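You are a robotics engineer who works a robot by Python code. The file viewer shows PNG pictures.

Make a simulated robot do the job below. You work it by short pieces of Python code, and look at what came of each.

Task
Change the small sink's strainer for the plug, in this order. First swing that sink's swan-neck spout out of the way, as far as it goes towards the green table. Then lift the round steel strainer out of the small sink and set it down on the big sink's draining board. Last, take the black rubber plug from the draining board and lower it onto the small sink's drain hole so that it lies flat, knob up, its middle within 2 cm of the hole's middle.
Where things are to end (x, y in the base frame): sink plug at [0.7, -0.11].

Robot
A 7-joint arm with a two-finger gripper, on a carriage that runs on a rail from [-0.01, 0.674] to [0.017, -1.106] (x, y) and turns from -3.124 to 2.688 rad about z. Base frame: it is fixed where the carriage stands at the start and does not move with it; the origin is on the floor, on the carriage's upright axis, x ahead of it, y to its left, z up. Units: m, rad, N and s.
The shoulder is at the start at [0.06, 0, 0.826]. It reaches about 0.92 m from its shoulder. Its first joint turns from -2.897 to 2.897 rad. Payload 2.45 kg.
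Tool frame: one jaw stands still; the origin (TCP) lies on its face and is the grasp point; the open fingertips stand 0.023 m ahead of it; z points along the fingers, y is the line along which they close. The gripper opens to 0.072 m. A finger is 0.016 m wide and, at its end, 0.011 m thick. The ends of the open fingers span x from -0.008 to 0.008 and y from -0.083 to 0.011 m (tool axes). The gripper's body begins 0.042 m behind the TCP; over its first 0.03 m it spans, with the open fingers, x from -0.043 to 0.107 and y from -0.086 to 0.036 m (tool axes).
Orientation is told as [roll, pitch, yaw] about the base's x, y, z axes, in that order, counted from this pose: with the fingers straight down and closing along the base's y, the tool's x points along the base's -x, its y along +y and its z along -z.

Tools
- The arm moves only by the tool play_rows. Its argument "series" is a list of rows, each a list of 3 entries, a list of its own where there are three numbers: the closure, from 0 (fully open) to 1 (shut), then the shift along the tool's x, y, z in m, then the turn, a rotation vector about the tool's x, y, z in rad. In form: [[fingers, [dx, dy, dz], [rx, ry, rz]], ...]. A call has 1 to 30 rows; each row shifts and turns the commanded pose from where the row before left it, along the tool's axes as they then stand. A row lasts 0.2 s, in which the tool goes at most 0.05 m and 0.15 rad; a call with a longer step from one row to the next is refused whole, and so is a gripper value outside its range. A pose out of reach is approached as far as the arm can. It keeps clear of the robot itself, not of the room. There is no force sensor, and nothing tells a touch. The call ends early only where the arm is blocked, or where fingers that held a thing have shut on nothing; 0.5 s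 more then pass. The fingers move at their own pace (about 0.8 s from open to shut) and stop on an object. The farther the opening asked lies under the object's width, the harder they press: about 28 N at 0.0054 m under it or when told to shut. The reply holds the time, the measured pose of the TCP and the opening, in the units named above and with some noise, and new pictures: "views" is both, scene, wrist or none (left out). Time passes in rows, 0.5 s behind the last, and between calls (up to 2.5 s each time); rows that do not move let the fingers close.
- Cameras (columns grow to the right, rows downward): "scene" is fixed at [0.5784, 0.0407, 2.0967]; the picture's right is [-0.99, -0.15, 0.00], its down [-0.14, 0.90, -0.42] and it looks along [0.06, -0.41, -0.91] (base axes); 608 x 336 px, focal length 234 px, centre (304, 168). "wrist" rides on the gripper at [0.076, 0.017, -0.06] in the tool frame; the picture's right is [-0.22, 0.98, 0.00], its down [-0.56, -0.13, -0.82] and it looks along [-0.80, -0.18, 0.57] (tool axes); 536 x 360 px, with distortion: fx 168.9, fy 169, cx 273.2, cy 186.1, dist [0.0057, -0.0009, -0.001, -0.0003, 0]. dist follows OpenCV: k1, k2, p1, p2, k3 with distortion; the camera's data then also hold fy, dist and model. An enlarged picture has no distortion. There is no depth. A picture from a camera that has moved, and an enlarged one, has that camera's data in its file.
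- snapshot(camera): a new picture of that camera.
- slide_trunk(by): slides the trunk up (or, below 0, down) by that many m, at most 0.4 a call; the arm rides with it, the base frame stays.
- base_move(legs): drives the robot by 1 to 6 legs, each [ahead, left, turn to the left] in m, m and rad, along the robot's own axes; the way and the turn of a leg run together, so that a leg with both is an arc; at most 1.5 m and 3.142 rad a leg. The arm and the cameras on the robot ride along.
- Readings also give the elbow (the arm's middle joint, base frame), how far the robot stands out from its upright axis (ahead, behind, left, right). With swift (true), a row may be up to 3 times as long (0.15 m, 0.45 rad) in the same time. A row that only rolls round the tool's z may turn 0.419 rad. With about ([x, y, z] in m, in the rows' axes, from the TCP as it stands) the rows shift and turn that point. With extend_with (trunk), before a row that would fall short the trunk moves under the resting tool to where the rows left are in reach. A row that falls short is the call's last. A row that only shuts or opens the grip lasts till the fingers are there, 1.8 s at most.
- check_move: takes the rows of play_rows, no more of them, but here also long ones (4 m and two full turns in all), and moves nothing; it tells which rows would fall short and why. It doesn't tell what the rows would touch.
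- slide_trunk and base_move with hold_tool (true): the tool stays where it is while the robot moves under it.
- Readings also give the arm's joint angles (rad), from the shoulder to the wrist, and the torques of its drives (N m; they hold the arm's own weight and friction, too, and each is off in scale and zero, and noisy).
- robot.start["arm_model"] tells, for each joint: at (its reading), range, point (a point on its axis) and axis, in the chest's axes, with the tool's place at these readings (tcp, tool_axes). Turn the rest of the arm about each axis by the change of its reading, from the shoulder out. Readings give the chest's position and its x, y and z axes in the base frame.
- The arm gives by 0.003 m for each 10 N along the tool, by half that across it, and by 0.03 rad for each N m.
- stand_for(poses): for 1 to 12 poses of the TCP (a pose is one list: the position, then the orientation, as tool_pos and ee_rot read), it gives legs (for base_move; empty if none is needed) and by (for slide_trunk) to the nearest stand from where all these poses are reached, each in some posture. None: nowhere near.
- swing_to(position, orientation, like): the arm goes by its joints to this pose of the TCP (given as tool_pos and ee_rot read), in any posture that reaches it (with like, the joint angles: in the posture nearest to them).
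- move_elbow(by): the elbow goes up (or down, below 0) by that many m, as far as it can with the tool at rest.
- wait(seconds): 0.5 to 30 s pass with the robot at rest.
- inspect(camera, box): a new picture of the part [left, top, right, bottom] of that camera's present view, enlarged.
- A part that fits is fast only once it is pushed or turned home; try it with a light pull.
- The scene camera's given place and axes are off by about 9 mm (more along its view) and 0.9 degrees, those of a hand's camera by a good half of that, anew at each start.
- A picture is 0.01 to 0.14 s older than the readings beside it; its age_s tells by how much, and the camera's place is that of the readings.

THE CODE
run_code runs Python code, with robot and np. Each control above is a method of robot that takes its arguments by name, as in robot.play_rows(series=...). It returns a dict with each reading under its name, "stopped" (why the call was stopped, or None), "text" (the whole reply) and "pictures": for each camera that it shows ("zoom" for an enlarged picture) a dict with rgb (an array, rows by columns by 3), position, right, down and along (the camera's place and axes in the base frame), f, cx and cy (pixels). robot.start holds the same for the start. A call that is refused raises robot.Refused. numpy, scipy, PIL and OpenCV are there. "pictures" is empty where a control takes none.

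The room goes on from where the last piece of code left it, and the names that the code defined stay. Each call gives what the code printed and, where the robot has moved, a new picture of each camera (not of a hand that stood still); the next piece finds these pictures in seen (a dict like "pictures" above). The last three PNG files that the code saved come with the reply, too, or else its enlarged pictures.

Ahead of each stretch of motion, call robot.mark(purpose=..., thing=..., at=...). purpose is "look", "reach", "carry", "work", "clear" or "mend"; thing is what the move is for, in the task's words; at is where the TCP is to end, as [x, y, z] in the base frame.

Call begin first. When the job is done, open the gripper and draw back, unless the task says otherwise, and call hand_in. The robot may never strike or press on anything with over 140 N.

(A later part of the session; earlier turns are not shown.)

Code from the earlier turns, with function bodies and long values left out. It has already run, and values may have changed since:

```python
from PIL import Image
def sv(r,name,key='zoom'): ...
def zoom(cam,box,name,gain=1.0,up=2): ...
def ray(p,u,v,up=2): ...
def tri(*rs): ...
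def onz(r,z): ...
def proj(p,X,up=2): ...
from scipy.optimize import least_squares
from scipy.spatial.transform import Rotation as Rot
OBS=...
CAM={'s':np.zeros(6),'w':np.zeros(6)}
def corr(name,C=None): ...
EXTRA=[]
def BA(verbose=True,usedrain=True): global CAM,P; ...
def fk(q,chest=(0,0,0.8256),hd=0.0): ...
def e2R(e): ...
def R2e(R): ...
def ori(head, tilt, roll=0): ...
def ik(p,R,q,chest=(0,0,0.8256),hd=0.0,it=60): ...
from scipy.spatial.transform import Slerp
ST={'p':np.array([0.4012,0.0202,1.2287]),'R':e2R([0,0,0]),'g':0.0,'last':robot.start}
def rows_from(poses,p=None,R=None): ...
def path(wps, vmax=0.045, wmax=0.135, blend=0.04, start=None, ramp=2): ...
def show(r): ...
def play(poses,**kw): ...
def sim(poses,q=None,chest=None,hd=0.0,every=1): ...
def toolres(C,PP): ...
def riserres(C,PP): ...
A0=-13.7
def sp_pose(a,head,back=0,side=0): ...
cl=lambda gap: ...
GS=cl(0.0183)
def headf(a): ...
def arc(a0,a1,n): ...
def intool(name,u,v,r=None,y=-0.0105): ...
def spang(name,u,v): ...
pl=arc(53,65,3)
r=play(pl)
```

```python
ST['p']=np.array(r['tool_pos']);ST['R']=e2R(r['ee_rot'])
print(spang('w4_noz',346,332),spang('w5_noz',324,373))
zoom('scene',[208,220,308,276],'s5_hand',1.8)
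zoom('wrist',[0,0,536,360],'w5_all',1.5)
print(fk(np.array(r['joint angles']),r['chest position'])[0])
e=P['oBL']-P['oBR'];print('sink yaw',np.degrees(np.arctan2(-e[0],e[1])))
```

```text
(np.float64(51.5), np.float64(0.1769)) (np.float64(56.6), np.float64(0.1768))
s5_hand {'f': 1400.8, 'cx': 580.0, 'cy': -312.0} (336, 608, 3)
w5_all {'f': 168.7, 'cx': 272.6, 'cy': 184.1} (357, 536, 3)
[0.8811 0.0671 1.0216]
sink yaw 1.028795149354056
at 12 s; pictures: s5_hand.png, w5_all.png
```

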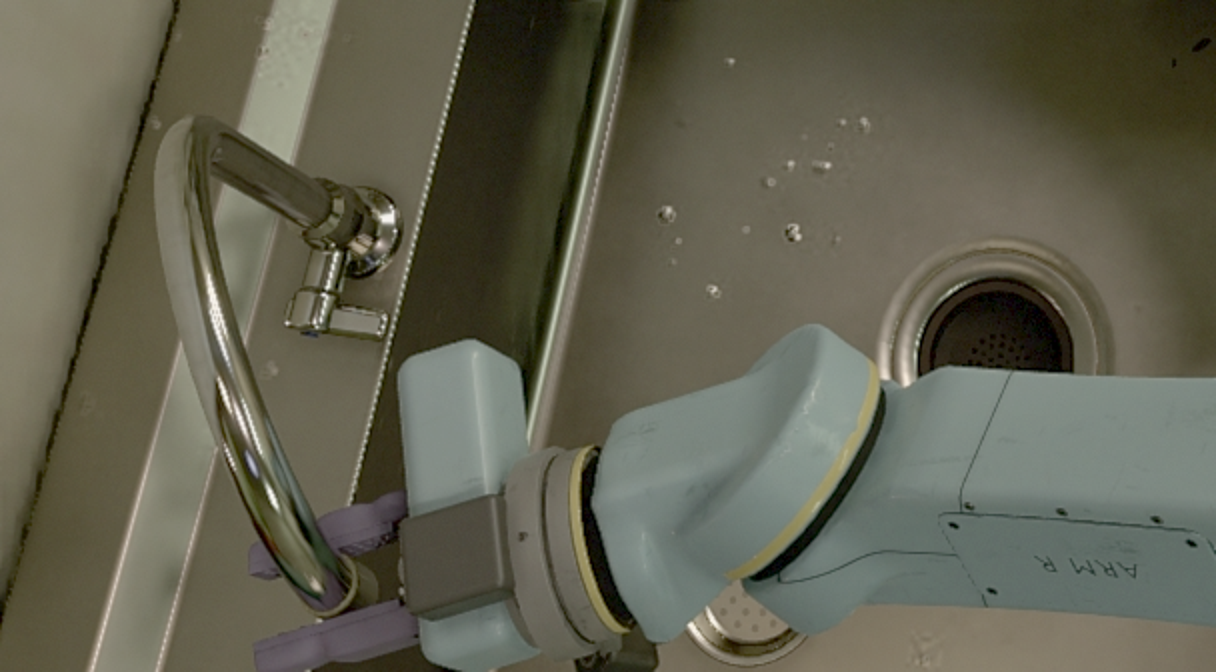

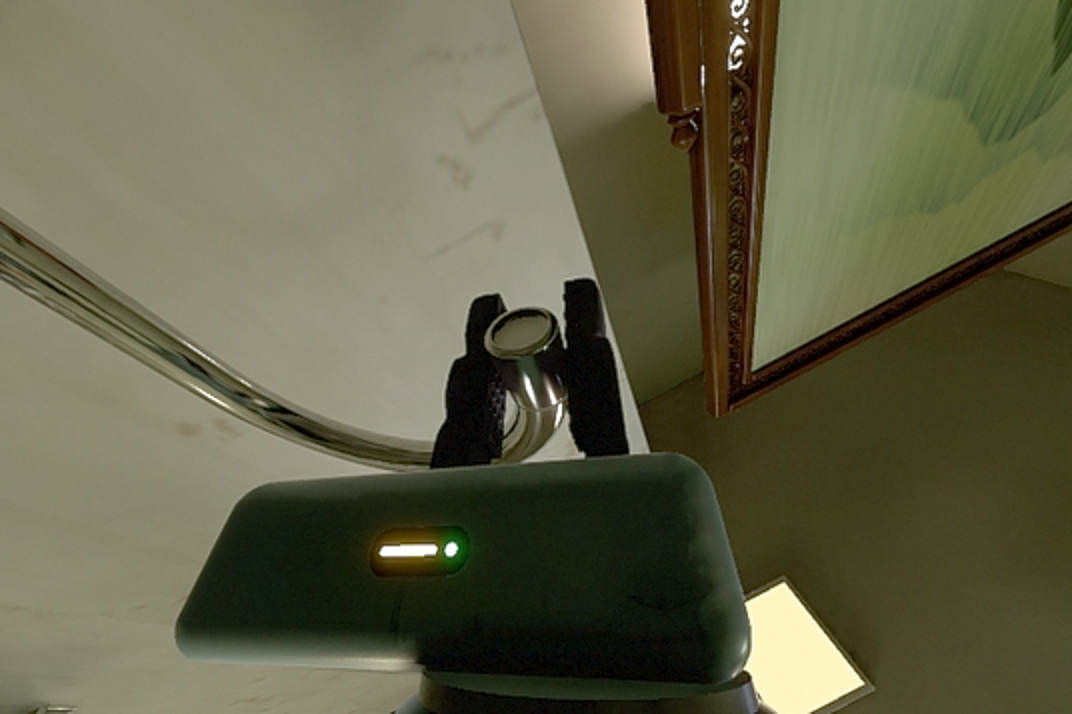

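```python
def circ(name,pts,z):
    X=np.array([onz(ray(corr(name),u,v),z)[:2] for u,v in pts])
    s=least_squares(lambda c:np.linalg.norm(X-c[:2],axis=1)-c[2],np.r_[X.mean(0),0.03]);return s.x.round(4),np.abs(s.fun).max().round(4)
print(circ('s_str',[(321,455),(492,447),(412,358),(400,545)],P['strrim'][2]))
print(circ('w_str',[(599,458),(766,440),(688,370),(676,528)],P['strrim'][2]))
print(circ('s_str',[(355,455),(470,447),(415,388),(408,516)],P['strbot'][2]))
for n,uv in [('s_top',(288,268)),('s_top',(926,348)),('s_bot',(306,312)),('s_bot',(1056,430))]: print(onz(ray(corr(n),*uv),0.7855))
RS=ori(0,22,-90);print(RS)
p0,Rn=ST['p'],ST['R']
GO=cl(0.036)
rel=[(p0,Rn,GO)]
preS=np.array([0.762,0.022,0.541])-RS[:,2]*0.07
pl=rel+path([(p0+Rn@[0,0.007,-0.012],Rn,GO),(p0+Rn@[0,0.007,-0.06],Rn,GO),([0.77,0.03,0.93],Slerp([0,1],Rot.from_matrix([Rn,RS]))(0.27).as_matrix(),GO),(preS,RS,GO)],start=(p0,Rn,GO),blend=0.03)
q=sim(pl)
print(robot.check_move(series=rows_from(pl))['text'])
```

```text
(array([0.8052, 0.0218, 0.0395]), np.float64(0.0001))
(array([0.8072, 0.0218, 0.0402]), np.float64(0.0007))
(array([0.8041, 0.0217, 0.027 ]), np.float64(0.0003))
[ 0.9557 -0.3503  0.7855]
[ 0.4584 -0.3625  0.7855]
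[0.9458 0.1472 0.7855]
[0.4491 0.1373 0.7855]
[[-0.     -0.9272  0.3746]
 [-1.      0.      0.    ]
 [-0.     -0.3746 -0.9272]]
0 [0.881 0.066 1.021] q [ 0.07  0.95  0.14  1.1   2.    0.53 -2.37] e 0.0 elb [ 0.41 -0.02  1.16] wr [ 0.72 -0.01  1.05]
1 [0.867 0.066 1.024] q [ 0.07  0.91  0.13  1.18  2.06  0.56 -2.44] e 0.0 elb [ 0.4  -0.02  1.18] wr [ 0.7  -0.01  1.05]
2 [0.842 0.057 1.028] q [ 0.09  0.84  0.11  1.31  2.1   0.63 -2.53] e 0.0 elb [ 0.39 -0.02  1.2 ] wr [ 0.68 -0.02  1.06]
3 [0.816 0.046 1.016] q [ 0.11  0.79  0.1   1.43  2.06  0.68 -2.59] e 0.0 elb [ 0.37 -0.03  1.22] wr [ 0.66 -0.03  1.05]
4 [0.801 0.041 0.989] q [ 0.12  0.79  0.09  1.48  1.96  0.69 -2.62] e 0.0 elb [ 0.37 -0.03  1.22] wr [ 0.65 -0.04  1.04]
5 [0.786 0.036 0.961] q [ 0.13  0.79  0.08  1.52  1.87  0.69 -2.66] e 0.0 elb [ 0.37 -0.04  1.21] wr [ 0.64 -0.05  1.02]
6 [0.773 0.031 0.933] q [ 0.13  0.8   0.06  1.56  1.79  0.68 -2.7 ] e 0.0 elb [ 0.38 -0.04  1.21] wr [ 0.63 -0.05  1.01]
7 [0.767 0.029 0.901] q [ 0.12  0.83  0.04  1.56  1.71  0.65 -2.72] e 0.0 elb [ 0.38 -0.04  1.2 ] wr [ 0.63 -0.05  0.99]
8 [0.763 0.028 0.868] q [ 0.1   0.87  0.03  1.54  1.64  0.61 -2.73] e 0.0 elb [ 0.39 -0.03  1.19] wr [ 0.64 -0.05  0.97]
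9 [0.76  0.028 0.836] q [ 0.08  0.92  0.    1.52  1.56  0.56 -2.74] e 0.0 elb [ 0.4  -0.03  1.17] wr [ 0.64 -0.05  0.95]
10 [0.757 0.027 0.803] q [ 0.05  0.96 -0.03  1.5   1.49  0.52 -2.73] e 0.0 elb [ 0.41 -0.02  1.16] wr [ 0.65 -0.04  0.93]
11 [0.753 0.026 0.77 ] q [ 0.02  1.01 -0.06  1.48  1.41  0.48 -2.72] e 0.0 elb [ 0.42 -0.01  1.14] wr [ 0.65 -0.03  0.91]
12 [0.75  0.025 0.737] q [-0.02  1.06 -0.1   1.45  1.34  0.44 -2.69] e 0.0 elb [0.43 0.   1.12] wr [ 0.65 -0.03  0.88]
13 [0.746 0.024 0.704] q [-0.07  1.12 -0.16  1.41  1.26  0.41 -2.65] e 0.0 elb [0.44 0.02 1.1 ] wr [ 0.66 -0.01  0.86]
14 [0.743 0.024 0.672] q [-0.13  1.19 -0.23  1.37  1.18  0.39 -2.6 ] e 0.0 elb [0.45 0.04 1.07] wr [ 0.66 -0.    0.83]
15 [0.739 0.023 0.639] q [-0.19  1.26 -0.31  1.32  1.11  0.38 -2.55] e 0.0 elb [0.45 0.06 1.05] wr [0.67 0.01 0.8 ]
16 [0.737 0.022 0.617] q [-0.23  1.32 -0.37  1.29  1.06  0.39 -2.51] e 0.0 elb [0.45 0.08 1.02] wr [0.67 0.02 0.78]
17 [0.736 0.022 0.606] q [-0.25  1.35 -0.4   1.27  1.04  0.39 -2.48] e 0.0 elb [0.45 0.09 1.01] wr [0.67 0.02 0.77]
every row is in reach
at 12 s; pictures: scene, wrist
```

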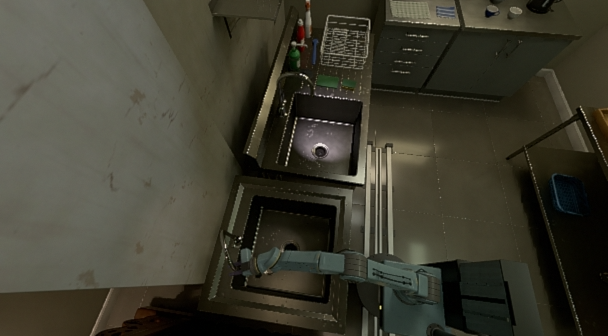

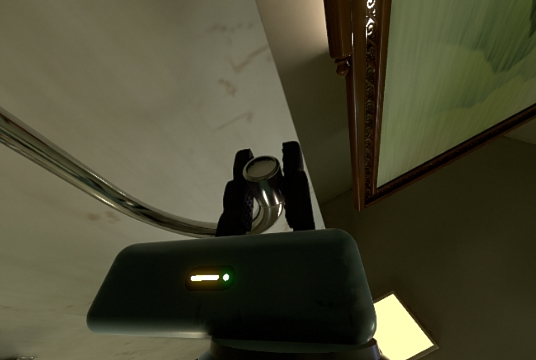

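```python
pl=[(p0,Rn,GO),(p0+Rn@[0,0.005,-0.002],Rn,GO),(p0+Rn@[0,0.007,-0.02],Rn,GO),(p0+Rn@[0,0.007,-0.05],Rn,GO)]
robot.mark(purpose='clear',thing="small sink's swan-neck spout",at=[float(a) for a in pl[-1][0]])
r=play(pl)
zoom('scene',[208,220,308,276],'s6_hand',1.8)
zoom('wrist',[200,95,305,165],'w6_noz',1.4)
```

```text
stopped: None t 13.9 pos [0.8362, 0.053, 1.0256] rot [0.717, -1.352, -0.31] gap 0.0363
  err mm [ 3.3  0.2 -4.5] rot err [-0.001  0.01   0.002]
  q [0.084, 0.819, 0.093, 1.351, 2.103, 0.651, -2.524] tau [1.81, -26.91, 1.33, -8.15, 0.19, 0.83, -0.13] elbow [0.3795, -0.0242, 1.2048] chest [-0.0001, -0.0, 0.9573]
s6_hand {'f': 1400.8, 'cx': 580.0, 'cy': -312.0} (336, 608, 3)
w6_noz {'f': 863.3, 'cx': 373.5, 'cy': 464.0} (357, 536, 3)
at 14 s; pictures: scene, wrist, s6_hand.png, w6_noz.png
```

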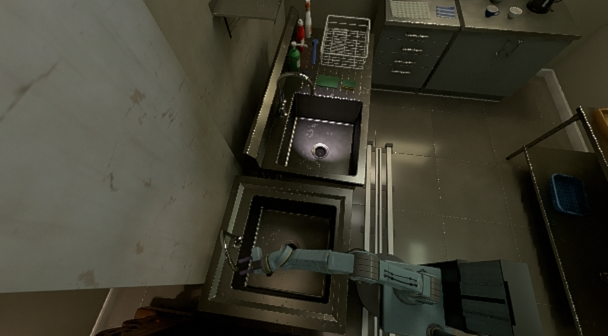

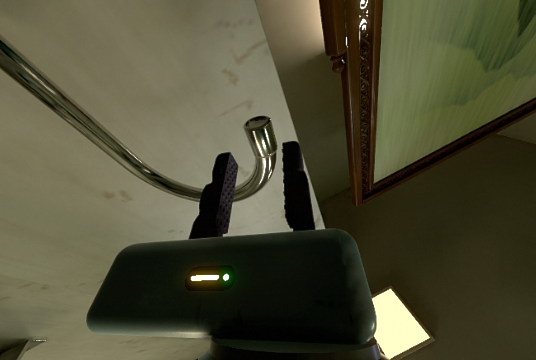

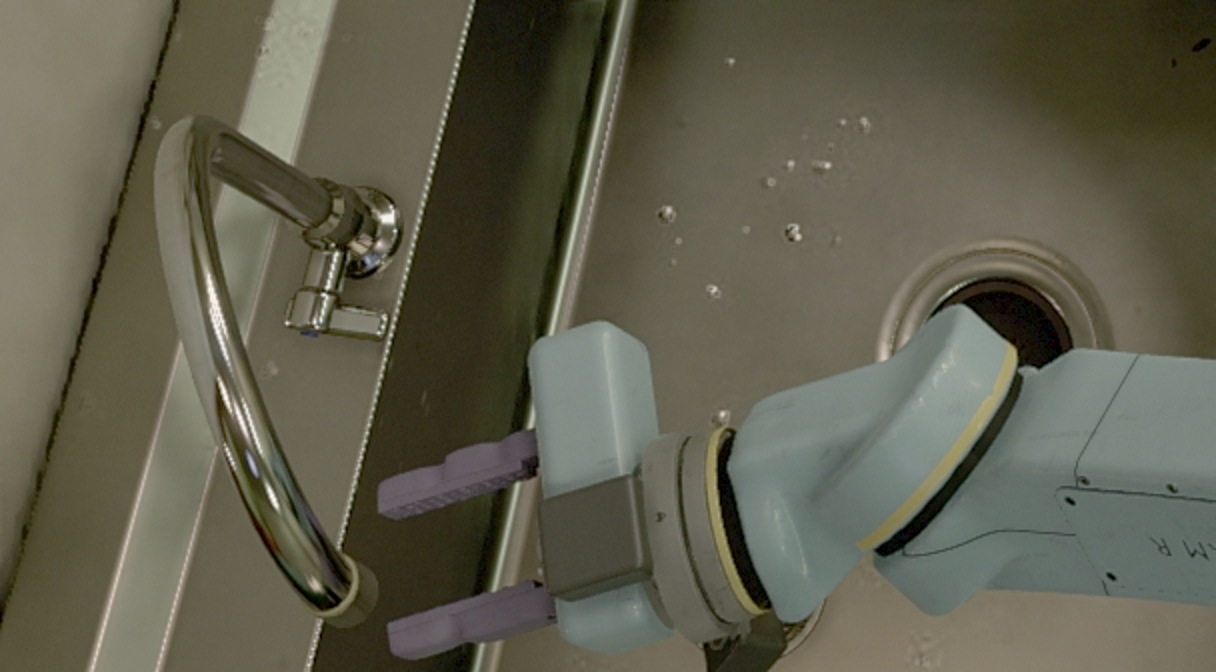

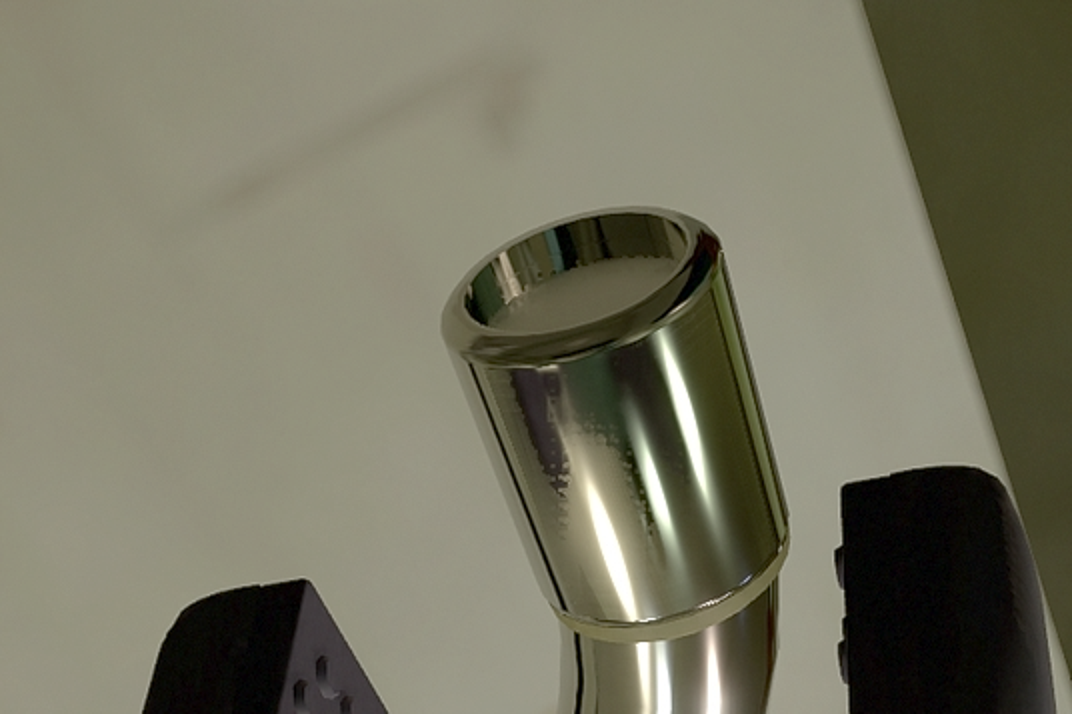

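```python
print(spang('w6_noz',579,277))
def sync(r):
    ST['p']=np.array(r['tool_pos']);ST['R']=e2R(r['ee_rot'])
sync(r)
GO=cl(0.030)
pl=path([([0.785,0.036,0.98],Slerp([0,1],Rot.from_matrix([ST['R'],RS]))(0.15).as_matrix(),ST['g']),(preS,RS,GO)],blend=0.03,wmax=0.145)
robot.mark(purpose='reach',thing="round steel strainer",at=[0.762,0.022,0.541])
r=play(pl)
zoom('wrist',[170,40,350,160],'w7_str',1.4)
zoom('wrist',[0,0,536,360],'w7_all',1.5)
```

```text
(np.float64(56.6), np.float64(0.1766))
stopped: None t 17.3 pos [0.7346, 0.0241, 0.6073] rot [-0.386, -0.003, 1.571] gap 0.0291
  err mm [-1.2  2.1  1.4] rot err [ 0.003 -0.002  0.   ]
  q [-0.244, 1.335, -0.375, 1.279, 1.014, 0.368, -2.468] tau [0.57, -28.98, -3.52, -5.34, 0.04, -0.27, -0.01] elbow [0.4545, 0.0824, 1.0142] chest [-0.0001, -0.0001, 0.9574]
w7_str {'f': 504.1, 'cx': 307.0, 'cy': 433.8} (357, 536, 3)
w7_all {'f': 168.7, 'cx': 272.6, 'cy': 184.1} (357, 536, 3)
at 17 s; pictures: scene, wrist, w7_str.png, w7_all.png
```

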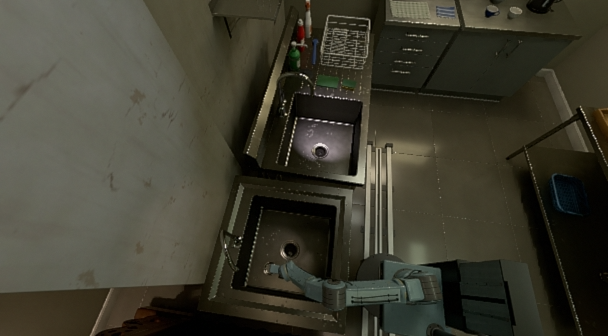

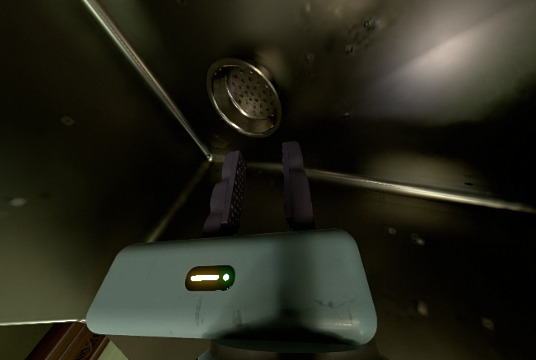

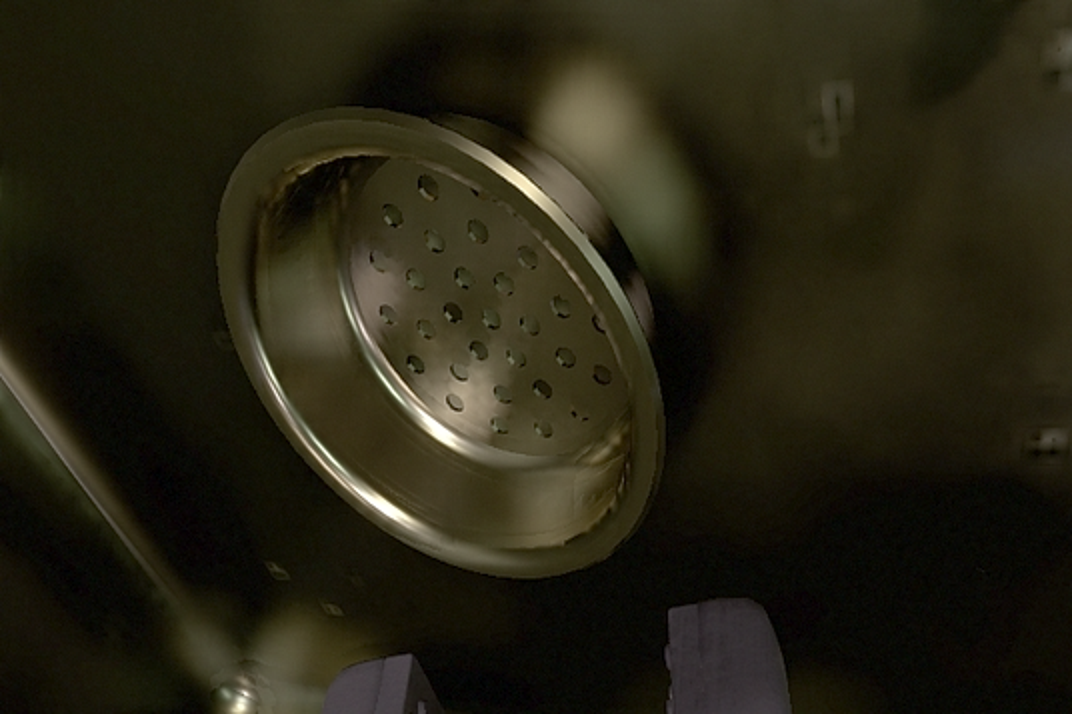

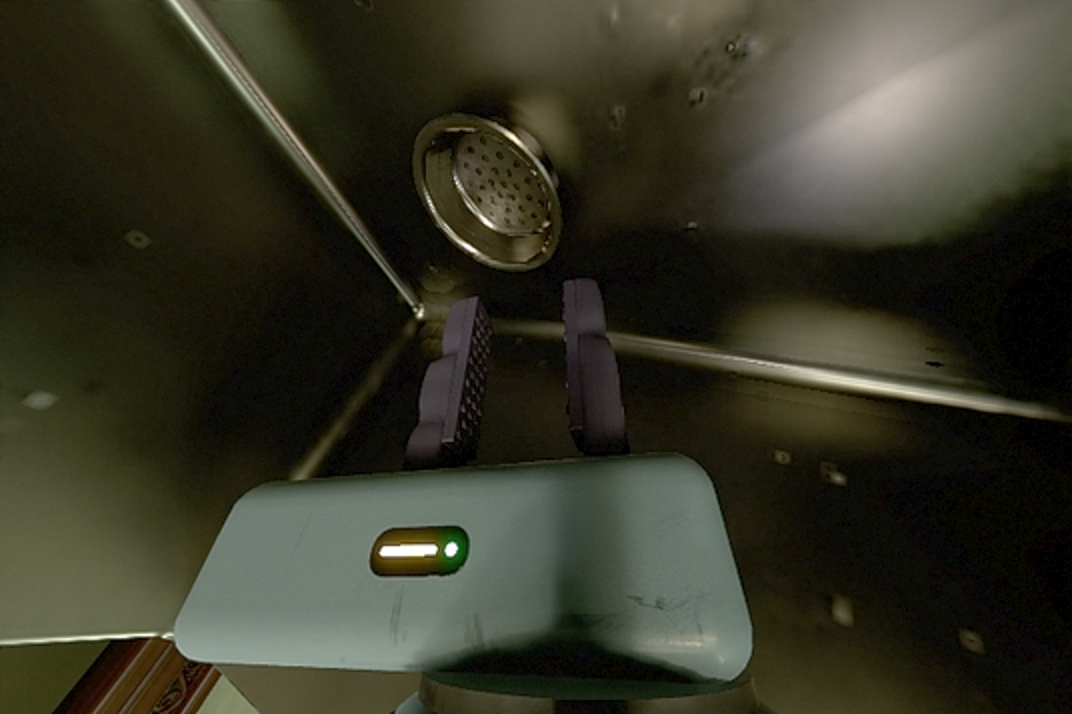

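```python
OBS['strbot'].append(('w7_str',490,318))
OBS['speck2'].append(('w7_all',934,350))
RIM=[(217,255),(232,175),(280,124),(350,107),(430,120),(664,420),(648,505),(600,560),(525,578),(440,559),(340,495),(250,380)]
def rimres(C,PP):
    c=corr('w7_str',C);r=[]
    for u,v in RIM:
        o,d=ray(c,u,v);X=o+d*(PP['strrim'][2]-o[2])/d[2];r.append(np.linalg.norm(X-PP['strrim']))
    c=corr('s_str',C)
    for u,v in [(321,455),(492,447),(412,358),(400,545)]:
        o,d=ray(c,u,v);X=o+d*(PP['strrim'][2]-o[2])/d[2];r.append(np.linalg.norm(X-PP['strrim']))
    r=np.array(r);return (r-r.mean())/0.0005
for z in (0.525,0.53,0.535,0.54): print(z,circ('w7_str',RIM,z))
for z in (0.51,0.515,0.52,0.525): print(onz(ray(corr('w7_str'),490,318),z))
EXTRA[:]=[toolres,riserres,rimres]
BA();print(np.round(toolres(CAM,P),1),np.round(rimres(CAM,P),1));print(circ('w7_str',RIM,P['strrim'][2]))
```

```text
0.525 (array([0.8125, 0.0302, 0.0425]), np.float64(0.0004))
0.53 (array([0.8084, 0.0271, 0.0409]), np.float64(0.0004))
0.535 (array([0.8043, 0.0239, 0.0394]), np.float64(0.0003))
0.54 (array([0.8001, 0.0207, 0.0379]), np.float64(0.0003))
[0.8077 0.0264 0.51  ]
[0.8041 0.0236 0.515 ]
[0.8006 0.0209 0.52  ]
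[0.797  0.0181 0.525 ]
cost 22.01603332235532 {'s': array([ 0.0103, -0.0052,  0.0018, -0.0008, -0.0002, -0.0076]), 'w': array([ 0.0012, -0.0072, -0.0027, -0.0055,  0.0011, -0.009 ])}
drain [ 0.701  -0.1062  0.5069] [(0.1, -0.3), (-0.2, -0.2)]
grate [ 0.7011 -0.106   0.4802] [(-0.1, 0.1), (-0.4, 0.0)]
strrim [0.8036 0.0227 0.5357] [(0.4, -0.3), (0.7, 5.3)]
strbot [0.8037 0.0226 0.5156] [(0.2, -0.0), (0.7, -2.5), (-0.6, 0.0)]
speck [0.7192 0.0719 0.5139] [(-0.0, 0.1), (-0.2, 0.0)]
speck2 [0.5895 0.1172 0.5046] [(-0.7, -0.6), (-1.2, -2.0), (-0.5, 0.6)]
speck3 [ 0.6173 -0.2902  0.5108] [(0.1, -0.1), (0.1, 0.0)]
d1 [ 0.8406 -0.0538  0.5126] [(-0.1, 0.2), (-0.9, 0.1)]
d2 [ 0.8932 -0.152   0.515 ] [(-0.1, 0.2), (-0.8, 0.1)]
d3 [ 0.823  -0.1535  0.5134] [(-0.1, 0.2), (-0.8, 0.1)]
ring [ 0.8099 -0.1307  1.0282] [(-0.1, 0.2), (-1.9, 1.2), (0.2, -0.4)]
base [ 0.9751 -0.09    0.7857] [(0.0, -0.0), (-1.3, 0.0)]
oFR [ 0.3753 -0.4685  0.7971] [(-0.1, -0.4), (0.3, -0.4)]
oBR [ 1.0889 -0.4562  0.7969] [(0.0, -0.0), (0.0, 0.0)]
oBL [1.0764 0.2603 0.7969] [(0.0, -0.2), (0.6, 0.2)]
mFR [ 0.4152 -0.4208  0.797 ] [(-0.3, -0.0), (-0.0, -0.2)]
mBR [ 1.0451 -0.4085  0.797 ] [(-0.3, 0.2), (-0.7, -0.3)]
mBL [1.0351 0.2127 0.7967] [(0.2, -0.7), (2.0, 0.6)]
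iFR [ 0.4379 -0.4     0.7843] [(2.7, -0.7), (1.3, 0.8)]
iBR [ 1.0201 -0.39    0.7844] [(-0.1, 0.1), (-0.2, -0.1)]
iBL [1.0095 0.1909 0.7846] [(-0.2, 0.1), (-0.4, -0.7)]
iFL [0.4286 0.1809 0.7844] [(-0.2, -0.6), (0.6, -0.1)]
bigFL [ 0.3266 -0.4826  0.8751] [(-0.7, 0.2), (-0.3, -0.1)]
knob [ 0.7852 -1.2557  0.9067] [(0.4, -0.1), (0.6, 0.2)]
padc [ 0.6918 -1.1677  0.8854] [(-0.0, 0.0), (-0.0, 0.0)]
padc2 [ 0.6882 -1.2661  0.8854] [(-2.4, 0.6), (-3.9, -1.2)]
brush [ 0.7375 -1.374   0.8904] [(0.7, -0.2), (1.1, 0.4)]
sp1 [ 0.9334 -0.4933  0.991 ] [(-0.4, 0.4), (-1.0, -0.1)]
sp2 [ 0.9703 -0.4932  1.0296] [(-0.3, 0.3), (-0.8, -0.1)]
bigring [ 0.6838 -0.8813  1.0983] [(1.9, -0.7), (3.3, 0.9)]
tip [ 0.806  -0.1313  1.0028] [(-0.9, 1.1), (0.2, -0.3)]
[-0.8 -0.  -0.4  0.5 -0.1 -0.4  0.5  0.5  0.4 -0.1 -0.2  0.9] [-0.6 -0.3 -0.2 -0.2  0.5  0.3 -0.6 -0.3 -0.1  0.1  0.4  0.5 -0.1 -0.1  0.6  0.1]
(array([0.8036, 0.0228, 0.0393]), np.float64(0.0003))
at 17 s; pictures: none, as the robot has not moved
```

```python
from PIL import ImageDraw
def overlay(name,circles,out,pts=()):
    im=Image.open(name+'.png').convert('RGB');d=ImageDraw.Draw(im);c=corr(name)
    for (x,y,z,rr,col) in circles:
        for t in np.linspace(0,2*np.pi,90):
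            u,v=proj(c,[x+rr*np.cos(t),y+rr*np.sin(t),z]);d.ellipse([u-1,v-1,u+1,v+1],fill=col)
    for X in pts:
        u,v=proj(c,X);d.ellipse([u-3,v-3,u+3,v+3],outline='magenta')
    im.save(out)
sx,sy=P['strrim'][:2]
overlay('w7_str',[(sx,sy,0.5357,0.0393,'red'),(sx,sy,0.5352,0.034,'cyan'),(sx,sy,0.5156,0.027,'yellow'),(sx,sy,0.517,0.0315,'lime')],'ov.png')
```

```text
at 17 s; pictures: ov.png
```

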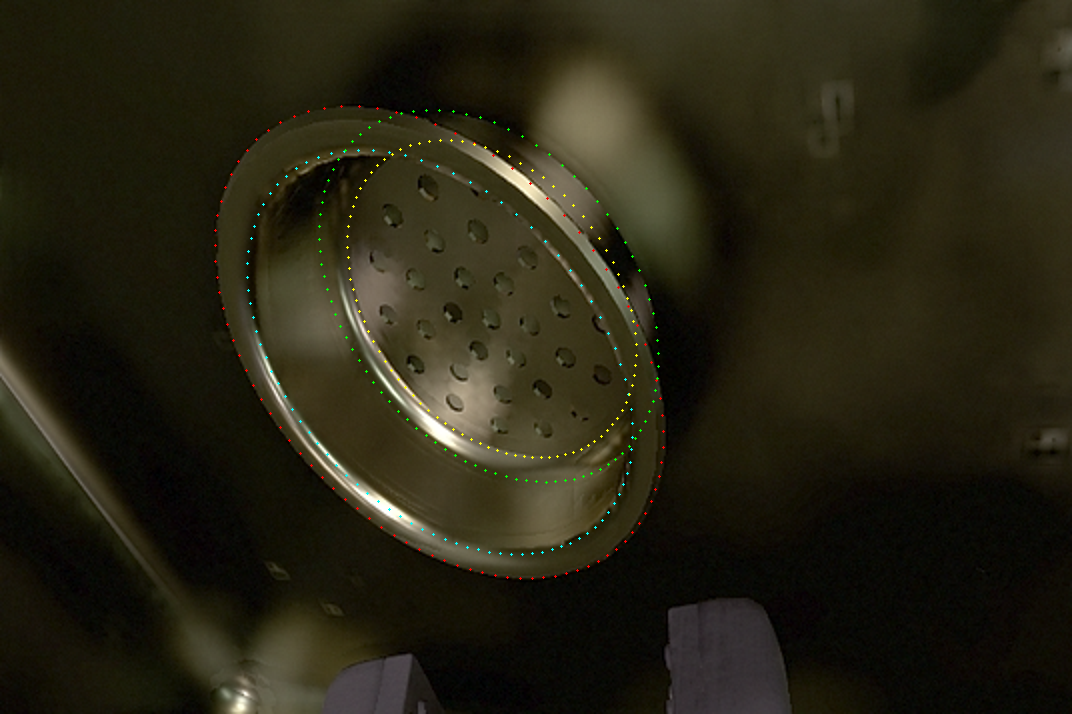

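```python
ST['p']=ST['p']+np.array([-0.0008,0.0014,0.001])
RS=ori(0,12,-90)
EDGE=np.array([sx-0.0393,sy,0.535])
gS=EDGE+RS@[0,0.002,-0.008]
pl=path([(gS+RS@[0,0.004,-0.025],RS,cl(0.026)),(gS,RS,cl(0.022))],vmax=0.025,blend=0.008,ramp=1)
sim(pl)
r=play(pl)
zoom('wrist',[140,90,350,230],'w8_str',1.5)
overlay('w8_str',[(sx,sy,0.5357,0.0393,'red'),(sx,sy,0.5156,0.027,'yellow')],'ov.png',[P['strbot']])
```

```text
0 [0.739 0.023 0.596] q [-0.27  1.4  -0.46  1.2   0.94  0.49 -2.39] e 0.0 elb [0.45 0.09 0.99] wr [0.68 0.02 0.77]
1 [0.748 0.023 0.575] q [-0.29  1.51 -0.58  1.01  0.81  0.7  -2.27] e 0.0 elb [0.46 0.09 0.95] wr [0.7  0.02 0.75]
2 [0.757 0.023 0.553] q [-0.27  1.6  -0.63  0.85  0.75  0.81 -2.2 ] e 0.0 elb [0.46 0.08 0.91] wr [0.72 0.02 0.73]
3 [0.761 0.023 0.542] q [-0.25  1.64 -0.64  0.78  0.74  0.83 -2.17] e 0.0 elb [0.46 0.08 0.9 ] wr [0.72 0.02 0.72]
stopped: None t 18.5 pos [0.7592, 0.0243, 0.5433] rot [-0.209, -0.004, 1.57] gap 0.0236
  err mm [-1.5  1.6  0.9] rot err [ 0.004  0.    -0.001]
  q [-0.257, 1.628, -0.635, 0.801, 0.74, 0.827, -2.175] tau [0.89, -30.52, -3.65, -4.8, 0.16, -0.37, -0.08] elbow [0.4549, 0.0807, 0.8993] chest [-0.0012, 0.0009, 0.9559]
w8_str {'f': 432.1, 'cx': 339.4, 'cy': 244.9} (357, 536, 3)
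at 18 s; pictures: scene, wrist, w8_str.png, ov.png
```

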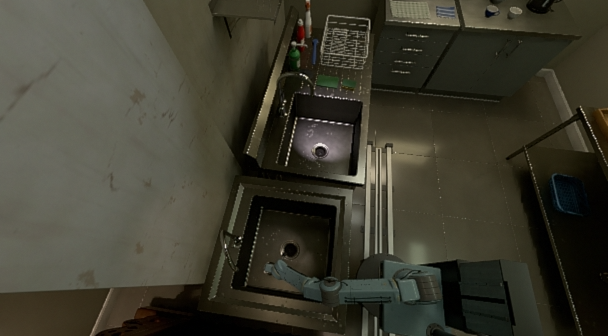

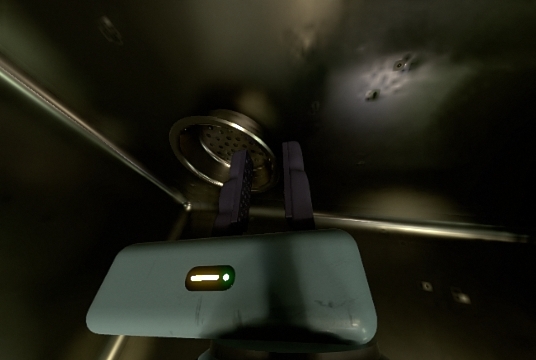

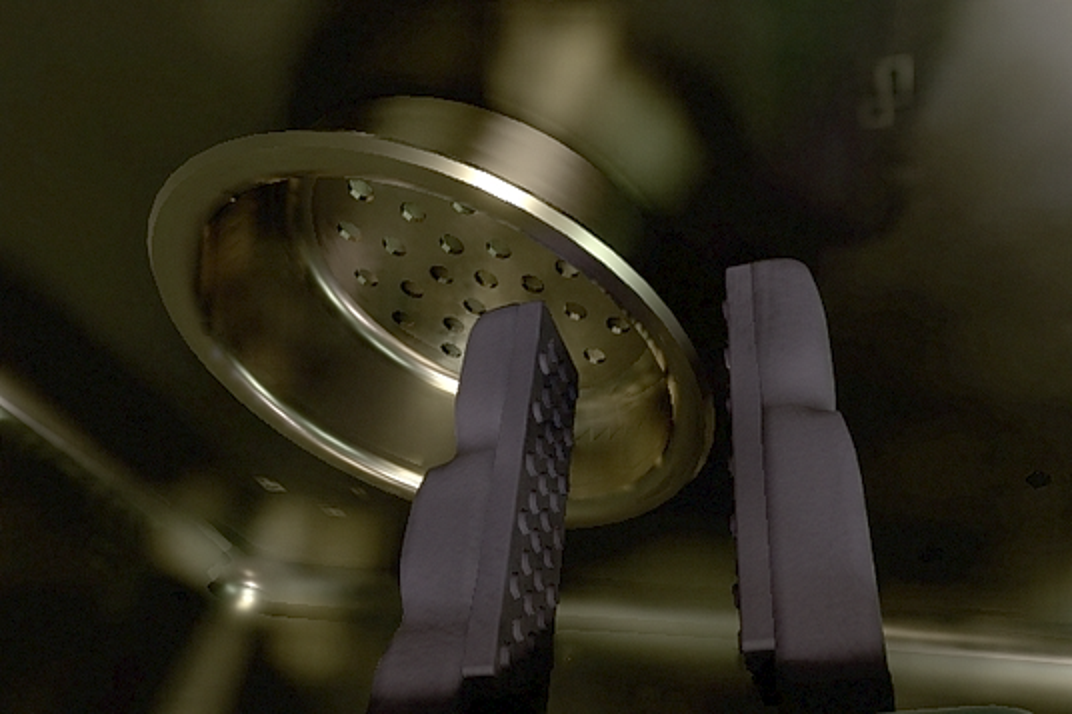

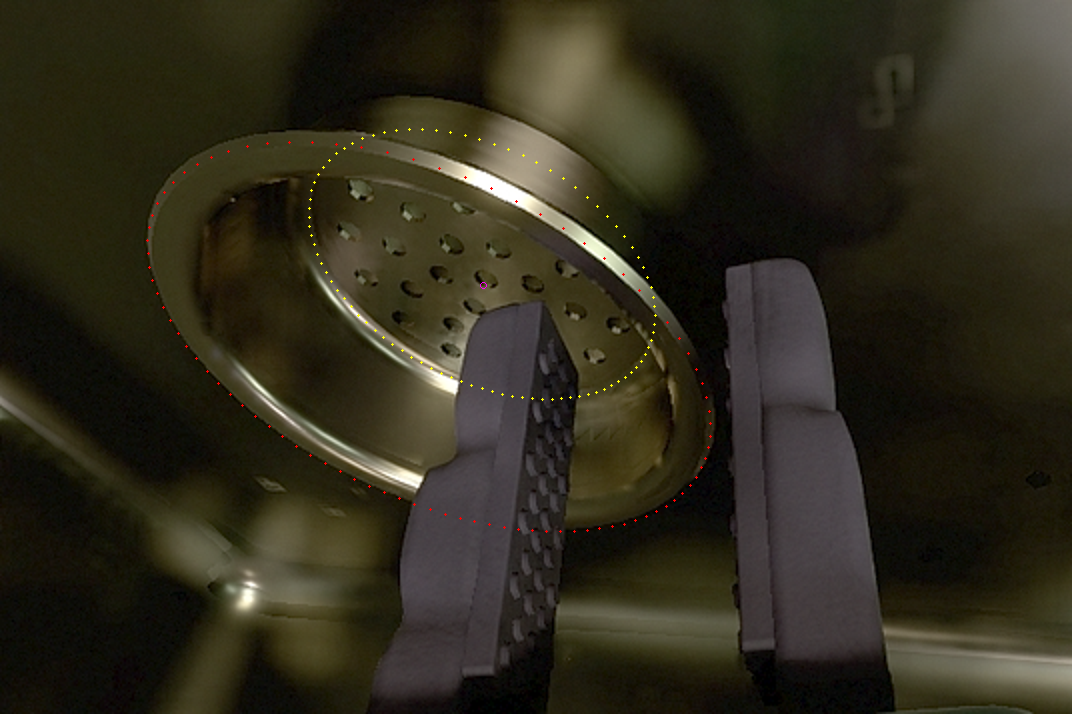

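```python
import cv2
OBS['strbot'].append(('w8_str',486,279));OBS['speck'].append(('w8_str',1039,479));OBS['speck2'].pop()
OBS['strrim']=OBS['strrim']
BA(False)
for k in ['drain','speck','strbot','strrim','knob','padc','bigFL','bigring']:print(k,P[k])
def rect(name,z,x0,x1,y0,y1,out,s=1500):
    c=corr(name);im=np.array(Image.open(name+'.png').convert('RGB'))
    xs=np.arange(x1,x0,-1/s);ys=np.arange(y0,y1,1/s);X,Y=np.meshgrid(xs,ys)
    V=np.stack([X,Y,np.full_like(X,z)],-1)-c['position'];zz=V@c['along']
    U=((c['cx']+c['f']*(V@c['right'])/zz+.5)*2-.5).astype('f');W=((c['cy']+c['f']*(V@c['down'])/zz+.5)*2-.5).astype('f')
    o=Image.fromarray(cv2.remap(im,U,W,cv2.INTER_LINEAR));d=ImageDraw.Draw(o)
    for x in np.arange(np.ceil(x0*10)/10,x1,0.1):
        for y in np.arange(np.ceil(y0*10)/10,y1,0.1):
            u,v=(x1-x)*s,(y-y0)*s;d.ellipse([u-2,v-2,u+2,v+2],fill='red');d.text((u+3,v),f'{x:.1f},{y:.1f}',fill='yellow')
    o.save(out)
rect('s_board',0.878,0.3,1.0,-1.55,-1.0,'rect.png')
zoom('scene',[400,150,608,336],'s_rob',1.9)
print(onz(ray(corr('s_big'),398,115),0.877))
print('soap nozzle',tri(ray(corr('s_board'),470,87),ray(corr('w_bl'),40,478)))
print('soap',onz(ray(corr('s_board'),437,290),0.9),onz(ray(corr('s_board'),437,290),0.93))
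print('label',tri(ray(corr('s_plug'),374,170),ray(corr('w_bl'),245,322)),tri(ray(corr('s_plug'),369,92),ray(corr('w_bl'),208,370)))
```

```text
cost 22.683196397167748 {'s': array([ 0.0101, -0.0047,  0.0021, -0.0011, -0.0007, -0.009 ]), 'w': array([ 0.0019, -0.0075, -0.002 , -0.0052,  0.0017, -0.0097])}
drain [ 0.7007 -0.106   0.5067]
speck [0.7188 0.0722 0.5134]
strbot [0.8039 0.023  0.5144]
strrim [0.8035 0.0229 0.5357]
knob [ 0.7846 -1.2572  0.9063]
padc [ 0.6912 -1.169   0.8851]
bigFL [ 0.3259 -0.4827  0.8754]
bigring [ 0.6834 -0.8821  1.0984]
s_rob {'f': 421.7, 'cx': 58.8, 'cy': 32.5} (336, 608, 3)
[ 0.8741 -0.8863  0.877 ]
soap nozzle (array([ 0.8223, -1.3217,  1.0692]), [0.0089, 0.0089])
soap [ 0.8572 -1.2899  0.9   ] [ 0.8503 -1.2567  0.93  ]
label (array([ 0.8396, -1.2869,  0.9098]), [0.0002, 0.0002]) (array([ 0.8401, -1.2833,  0.9618]), [0.0001, 0.0001])
at 18 s; pictures: rect.png, s_rob.png
```

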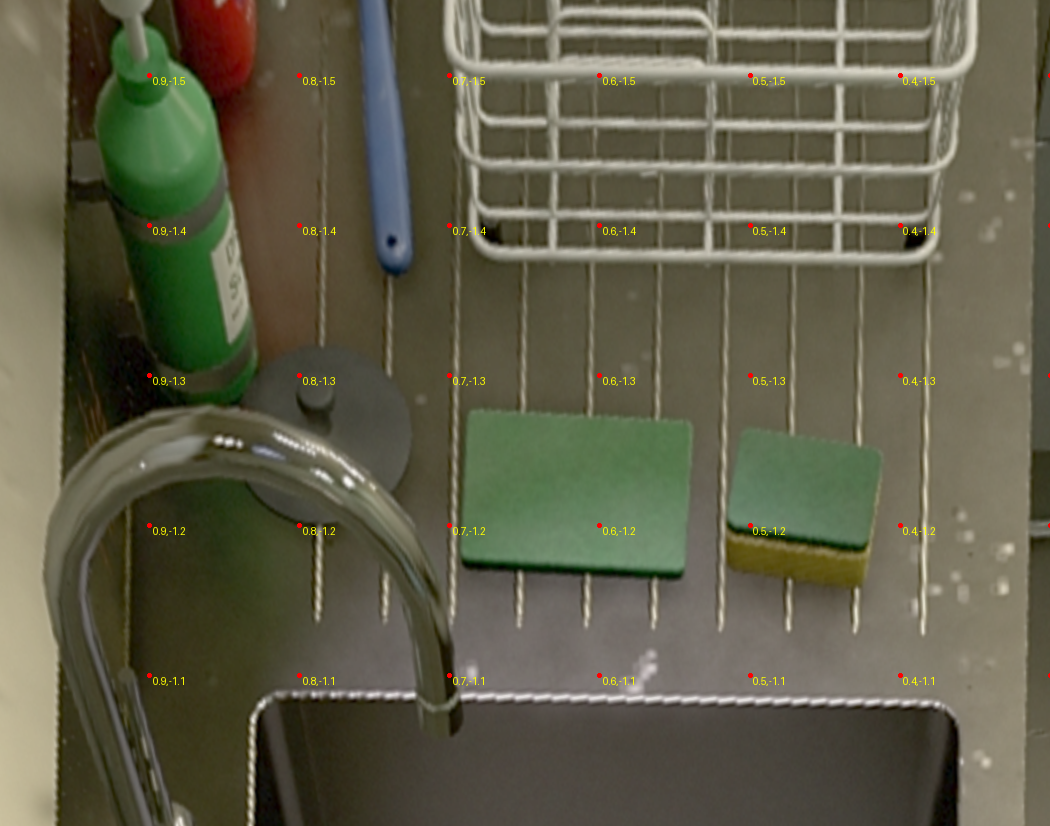

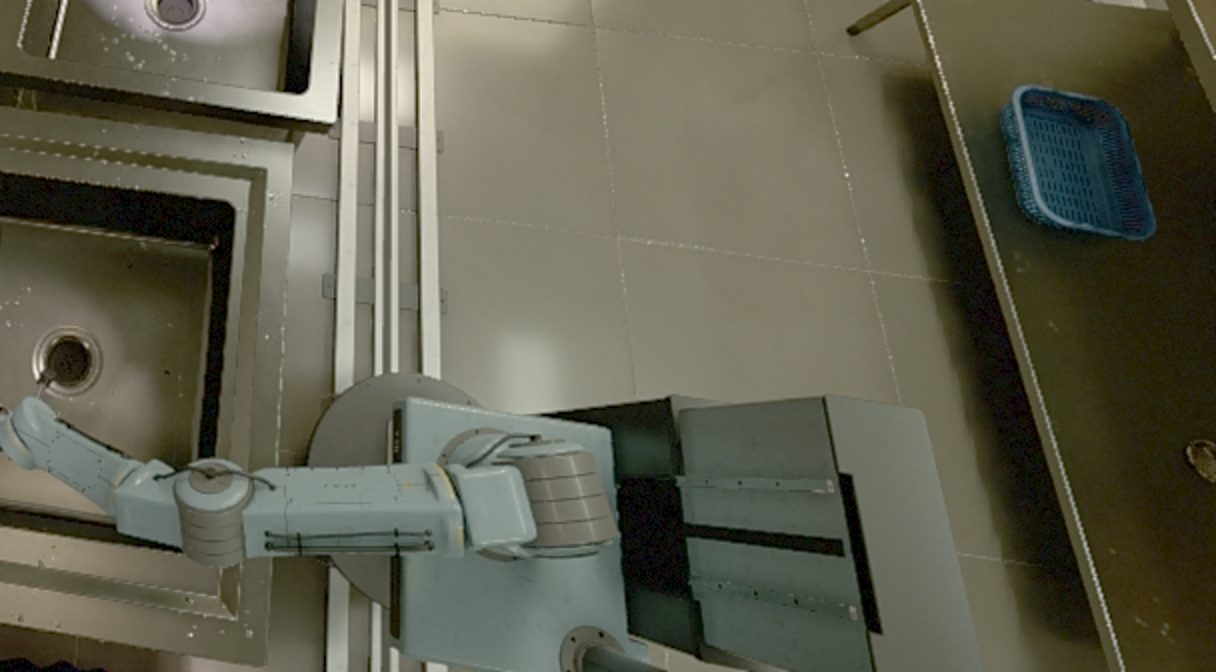

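```python
g2=gS+np.array([0.002,-0.0015,-0.0015])
r=play([(g2,RS,cl(0.016)),(g2,RS,1.0)])
TG=(np.array(r['tool_pos']),e2R(r['ee_rot']))
zoom('wrist',[140,90,350,230],'w9_str',1.5)
overlay('w9_str',[(sx,sy,0.535,0.0393,'red'),(sx,sy,0.5146,0.027,'yellow')],'ov.png',[P['strbot']])
RP=ori(-90,12,-90)
pl=path([(g2+[-0.006,0,0.06],RS,1),([0.665,-0.05,0.88],ori(-55,12,-90),1),([0.447,-0.16,0.99],RP,1)],blend=0.05)
sim(pl);print(robot.check_move(series=rows_from(pl))['text'])
```

```text
stopped: None t 19.2 pos [0.7622, 0.0212, 0.5426] rot [-0.209, -0.004, 1.57] gap 0.0085
  err mm [-0.5 -0.   1.7] rot err [ 0.004  0.    -0.001]
  q [-0.25, 1.639, -0.641, 0.778, 0.733, 0.836, -2.168] tau [0.48, -30.31, -3.48, -4.59, 0.17, -0.33, -0.06] elbow [0.458, 0.077, 0.8975] chest [-0.0011, 0.0009, 0.9558]
w9_str {'f': 432.1, 'cx': 339.4, 'cy': 244.9} (357, 536, 3)
0 [0.761 0.021 0.555] q [-0.25  1.61 -0.64  0.82  0.73  0.84 -2.18] e 0.0 elb [0.46 0.08 0.91] wr [0.72 0.02 0.73]
1 [0.758 0.02  0.583] q [-0.28  1.53 -0.63  0.92  0.74  0.83 -2.21] e 0.0 elb [0.46 0.09 0.94] wr [0.72 0.02 0.76]
2 [0.749 0.015 0.623] q [-0.31  1.43 -0.64  1.06  0.75  0.82 -2.19] e 0.0 elb [0.45 0.1  0.98] wr [0.71 0.02 0.8 ]
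3 [0.737 0.006 0.661] q [-0.34  1.35 -0.68  1.17  0.76  0.83 -2.12] e 0.0 elb [0.45 0.11 1.02] wr [0.7  0.01 0.84]
4 [ 0.724 -0.004  0.699] q [-0.38  1.27 -0.74  1.27  0.76  0.86 -2.04] e 0.0 elb [0.44 0.12 1.05] wr [0.69 0.01 0.88]
5 [ 0.712 -0.013  0.737] q [-0.42  1.21 -0.8   1.35  0.74  0.91 -1.95] e 0.0 elb [0.43 0.13 1.07] wr [0.68 0.   0.91]
6 [ 0.7   -0.023  0.774] q [-0.45  1.15 -0.87  1.4   0.7   0.96 -1.85] e 0.0 elb [0.41 0.14 1.1 ] wr [ 0.67 -0.    0.95]
7 [ 0.687 -0.033  0.812] q [-0.49  1.1  -0.95  1.44  0.66  1.04 -1.76] e 0.0 elb [0.4  0.15 1.12] wr [ 0.66 -0.01  0.99]
8 [ 0.674 -0.043  0.849] q [-0.52  1.06 -1.02  1.47  0.6   1.11 -1.67] e 0.0 elb [0.39 0.15 1.14] wr [ 0.65 -0.01  1.03]
9 [ 0.653 -0.055  0.879] q [-0.55  1.01 -1.09  1.53  0.56  1.16 -1.6 ] e 0.0 elb [0.38 0.16 1.16] wr [ 0.63 -0.02  1.06]
10 [ 0.623 -0.071  0.901] q [-0.58  0.96 -1.15  1.62  0.54  1.17 -1.56] e 0.0 elb [0.36 0.16 1.18] wr [ 0.6  -0.04  1.08]
11 [ 0.588 -0.089  0.919] q [-0.61  0.91 -1.21  1.73  0.52  1.16 -1.53] e 0.0 elb [0.35 0.16 1.2 ] wr [ 0.57 -0.05  1.1 ]
12 [ 0.553 -0.107  0.937] q [-0.64  0.86 -1.28  1.82  0.49  1.17 -1.51] e 0.0 elb [0.33 0.16 1.21] wr [ 0.54 -0.07  1.11]
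13 [ 0.517 -0.125  0.955] q [-0.67  0.81 -1.35  1.9   0.46  1.17 -1.48] e 0.0 elb [0.32 0.16 1.23] wr [ 0.51 -0.09  1.13]
14 [ 0.482 -0.142  0.972] q [-0.69  0.77 -1.44  1.96  0.41  1.19 -1.45] e 0.0 elb [0.3  0.16 1.24] wr [ 0.48 -0.1   1.15]
15 [ 0.459 -0.154  0.984] q [-0.71  0.75 -1.49  2.    0.38  1.2  -1.43] e 0.0 elb [0.3  0.15 1.25] wr [ 0.46 -0.12  1.16]
16 [ 0.447 -0.16   0.99 ] q [-0.71  0.74 -1.52  2.02  0.36  1.21 -1.43] e 0.0 elb [0.29 0.15 1.26] wr [ 0.45 -0.12  1.17]
every row is in reach
at 19 s; pictures: scene, wrist, w9_str.png, ov.png
```

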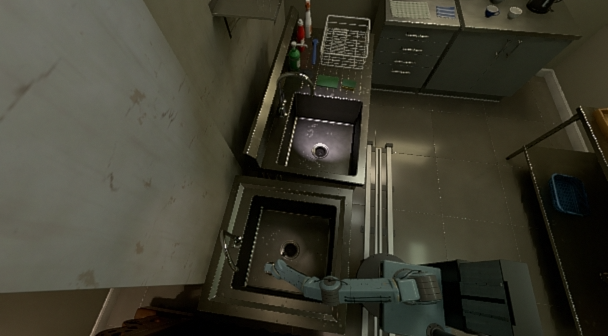

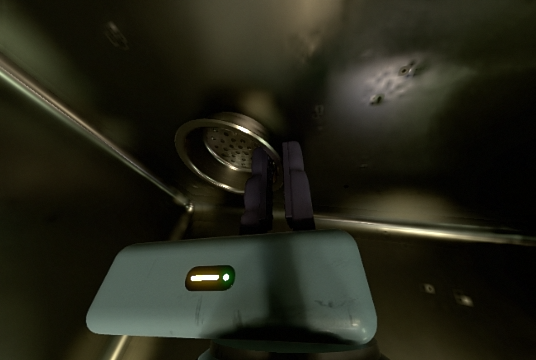

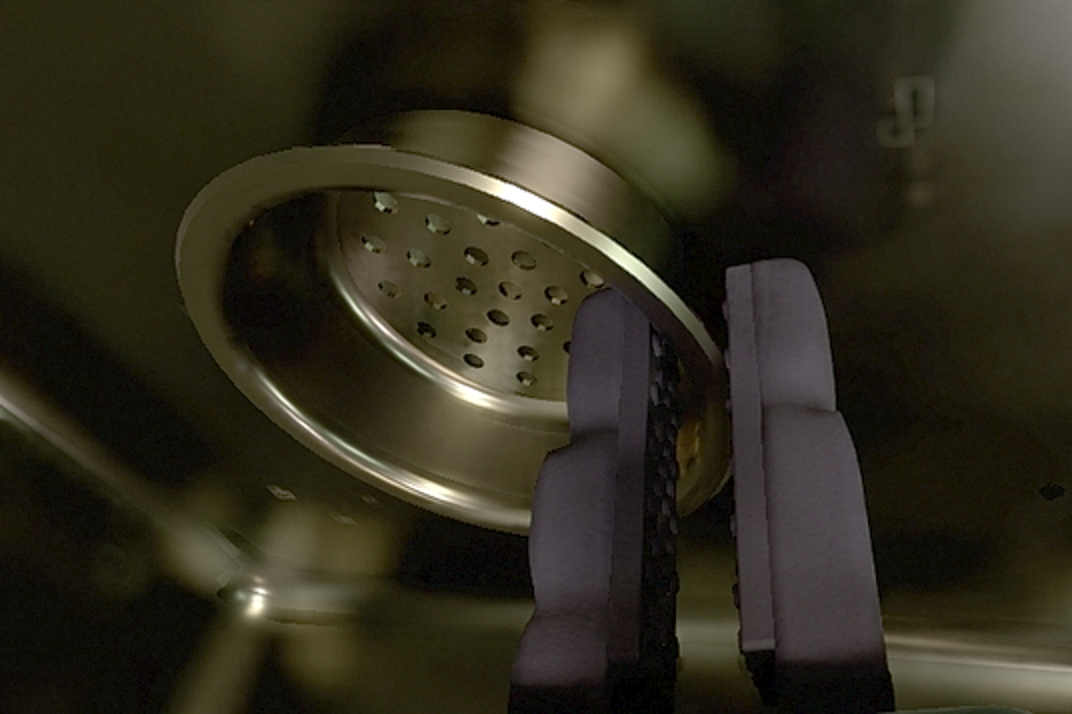

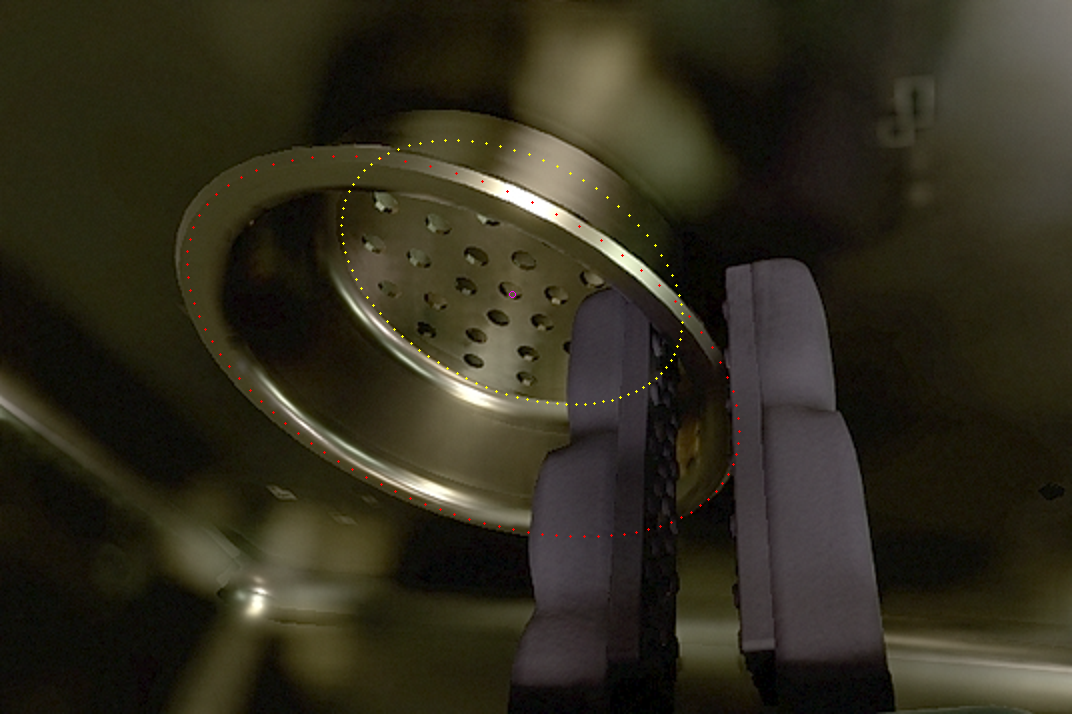

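```python
robot.mark(purpose='carry',thing="round steel strainer",at=[0.463,-1.252,0.908])
r=play(pl)
zoom('wrist',[140,90,350,230],'w10_str',1.5)
zoom('wrist',[0,0,536,360],'w10_all',1.5)
```

```text
stopped: None t 23.1 pos [0.4471, -0.1617, 0.9904] rot [-0.204, -0.001, 0.004] gap 0.0085
  err mm [ 0.1 -1.7  0.4] rot err [ 0.005 -0.001  0.004]
  q [-0.707, 0.744, -1.534, 2.018, 0.374, 1.22, -1.452] tau [0.87, -13.84, -6.68, -5.62, -0.24, -0.29, 0.0] elbow [0.2948, 0.15, 1.257] chest [-0.0001, 0.0009, 0.9563]
w10_str {'f': 432.1, 'cx': 339.4, 'cy': 244.9} (357, 536, 3)
w10_all {'f': 168.7, 'cx': 272.6, 'cy': 184.1} (357, 536, 3)
at 23 s; pictures: scene, wrist, w10_str.png, w10_all.png
```

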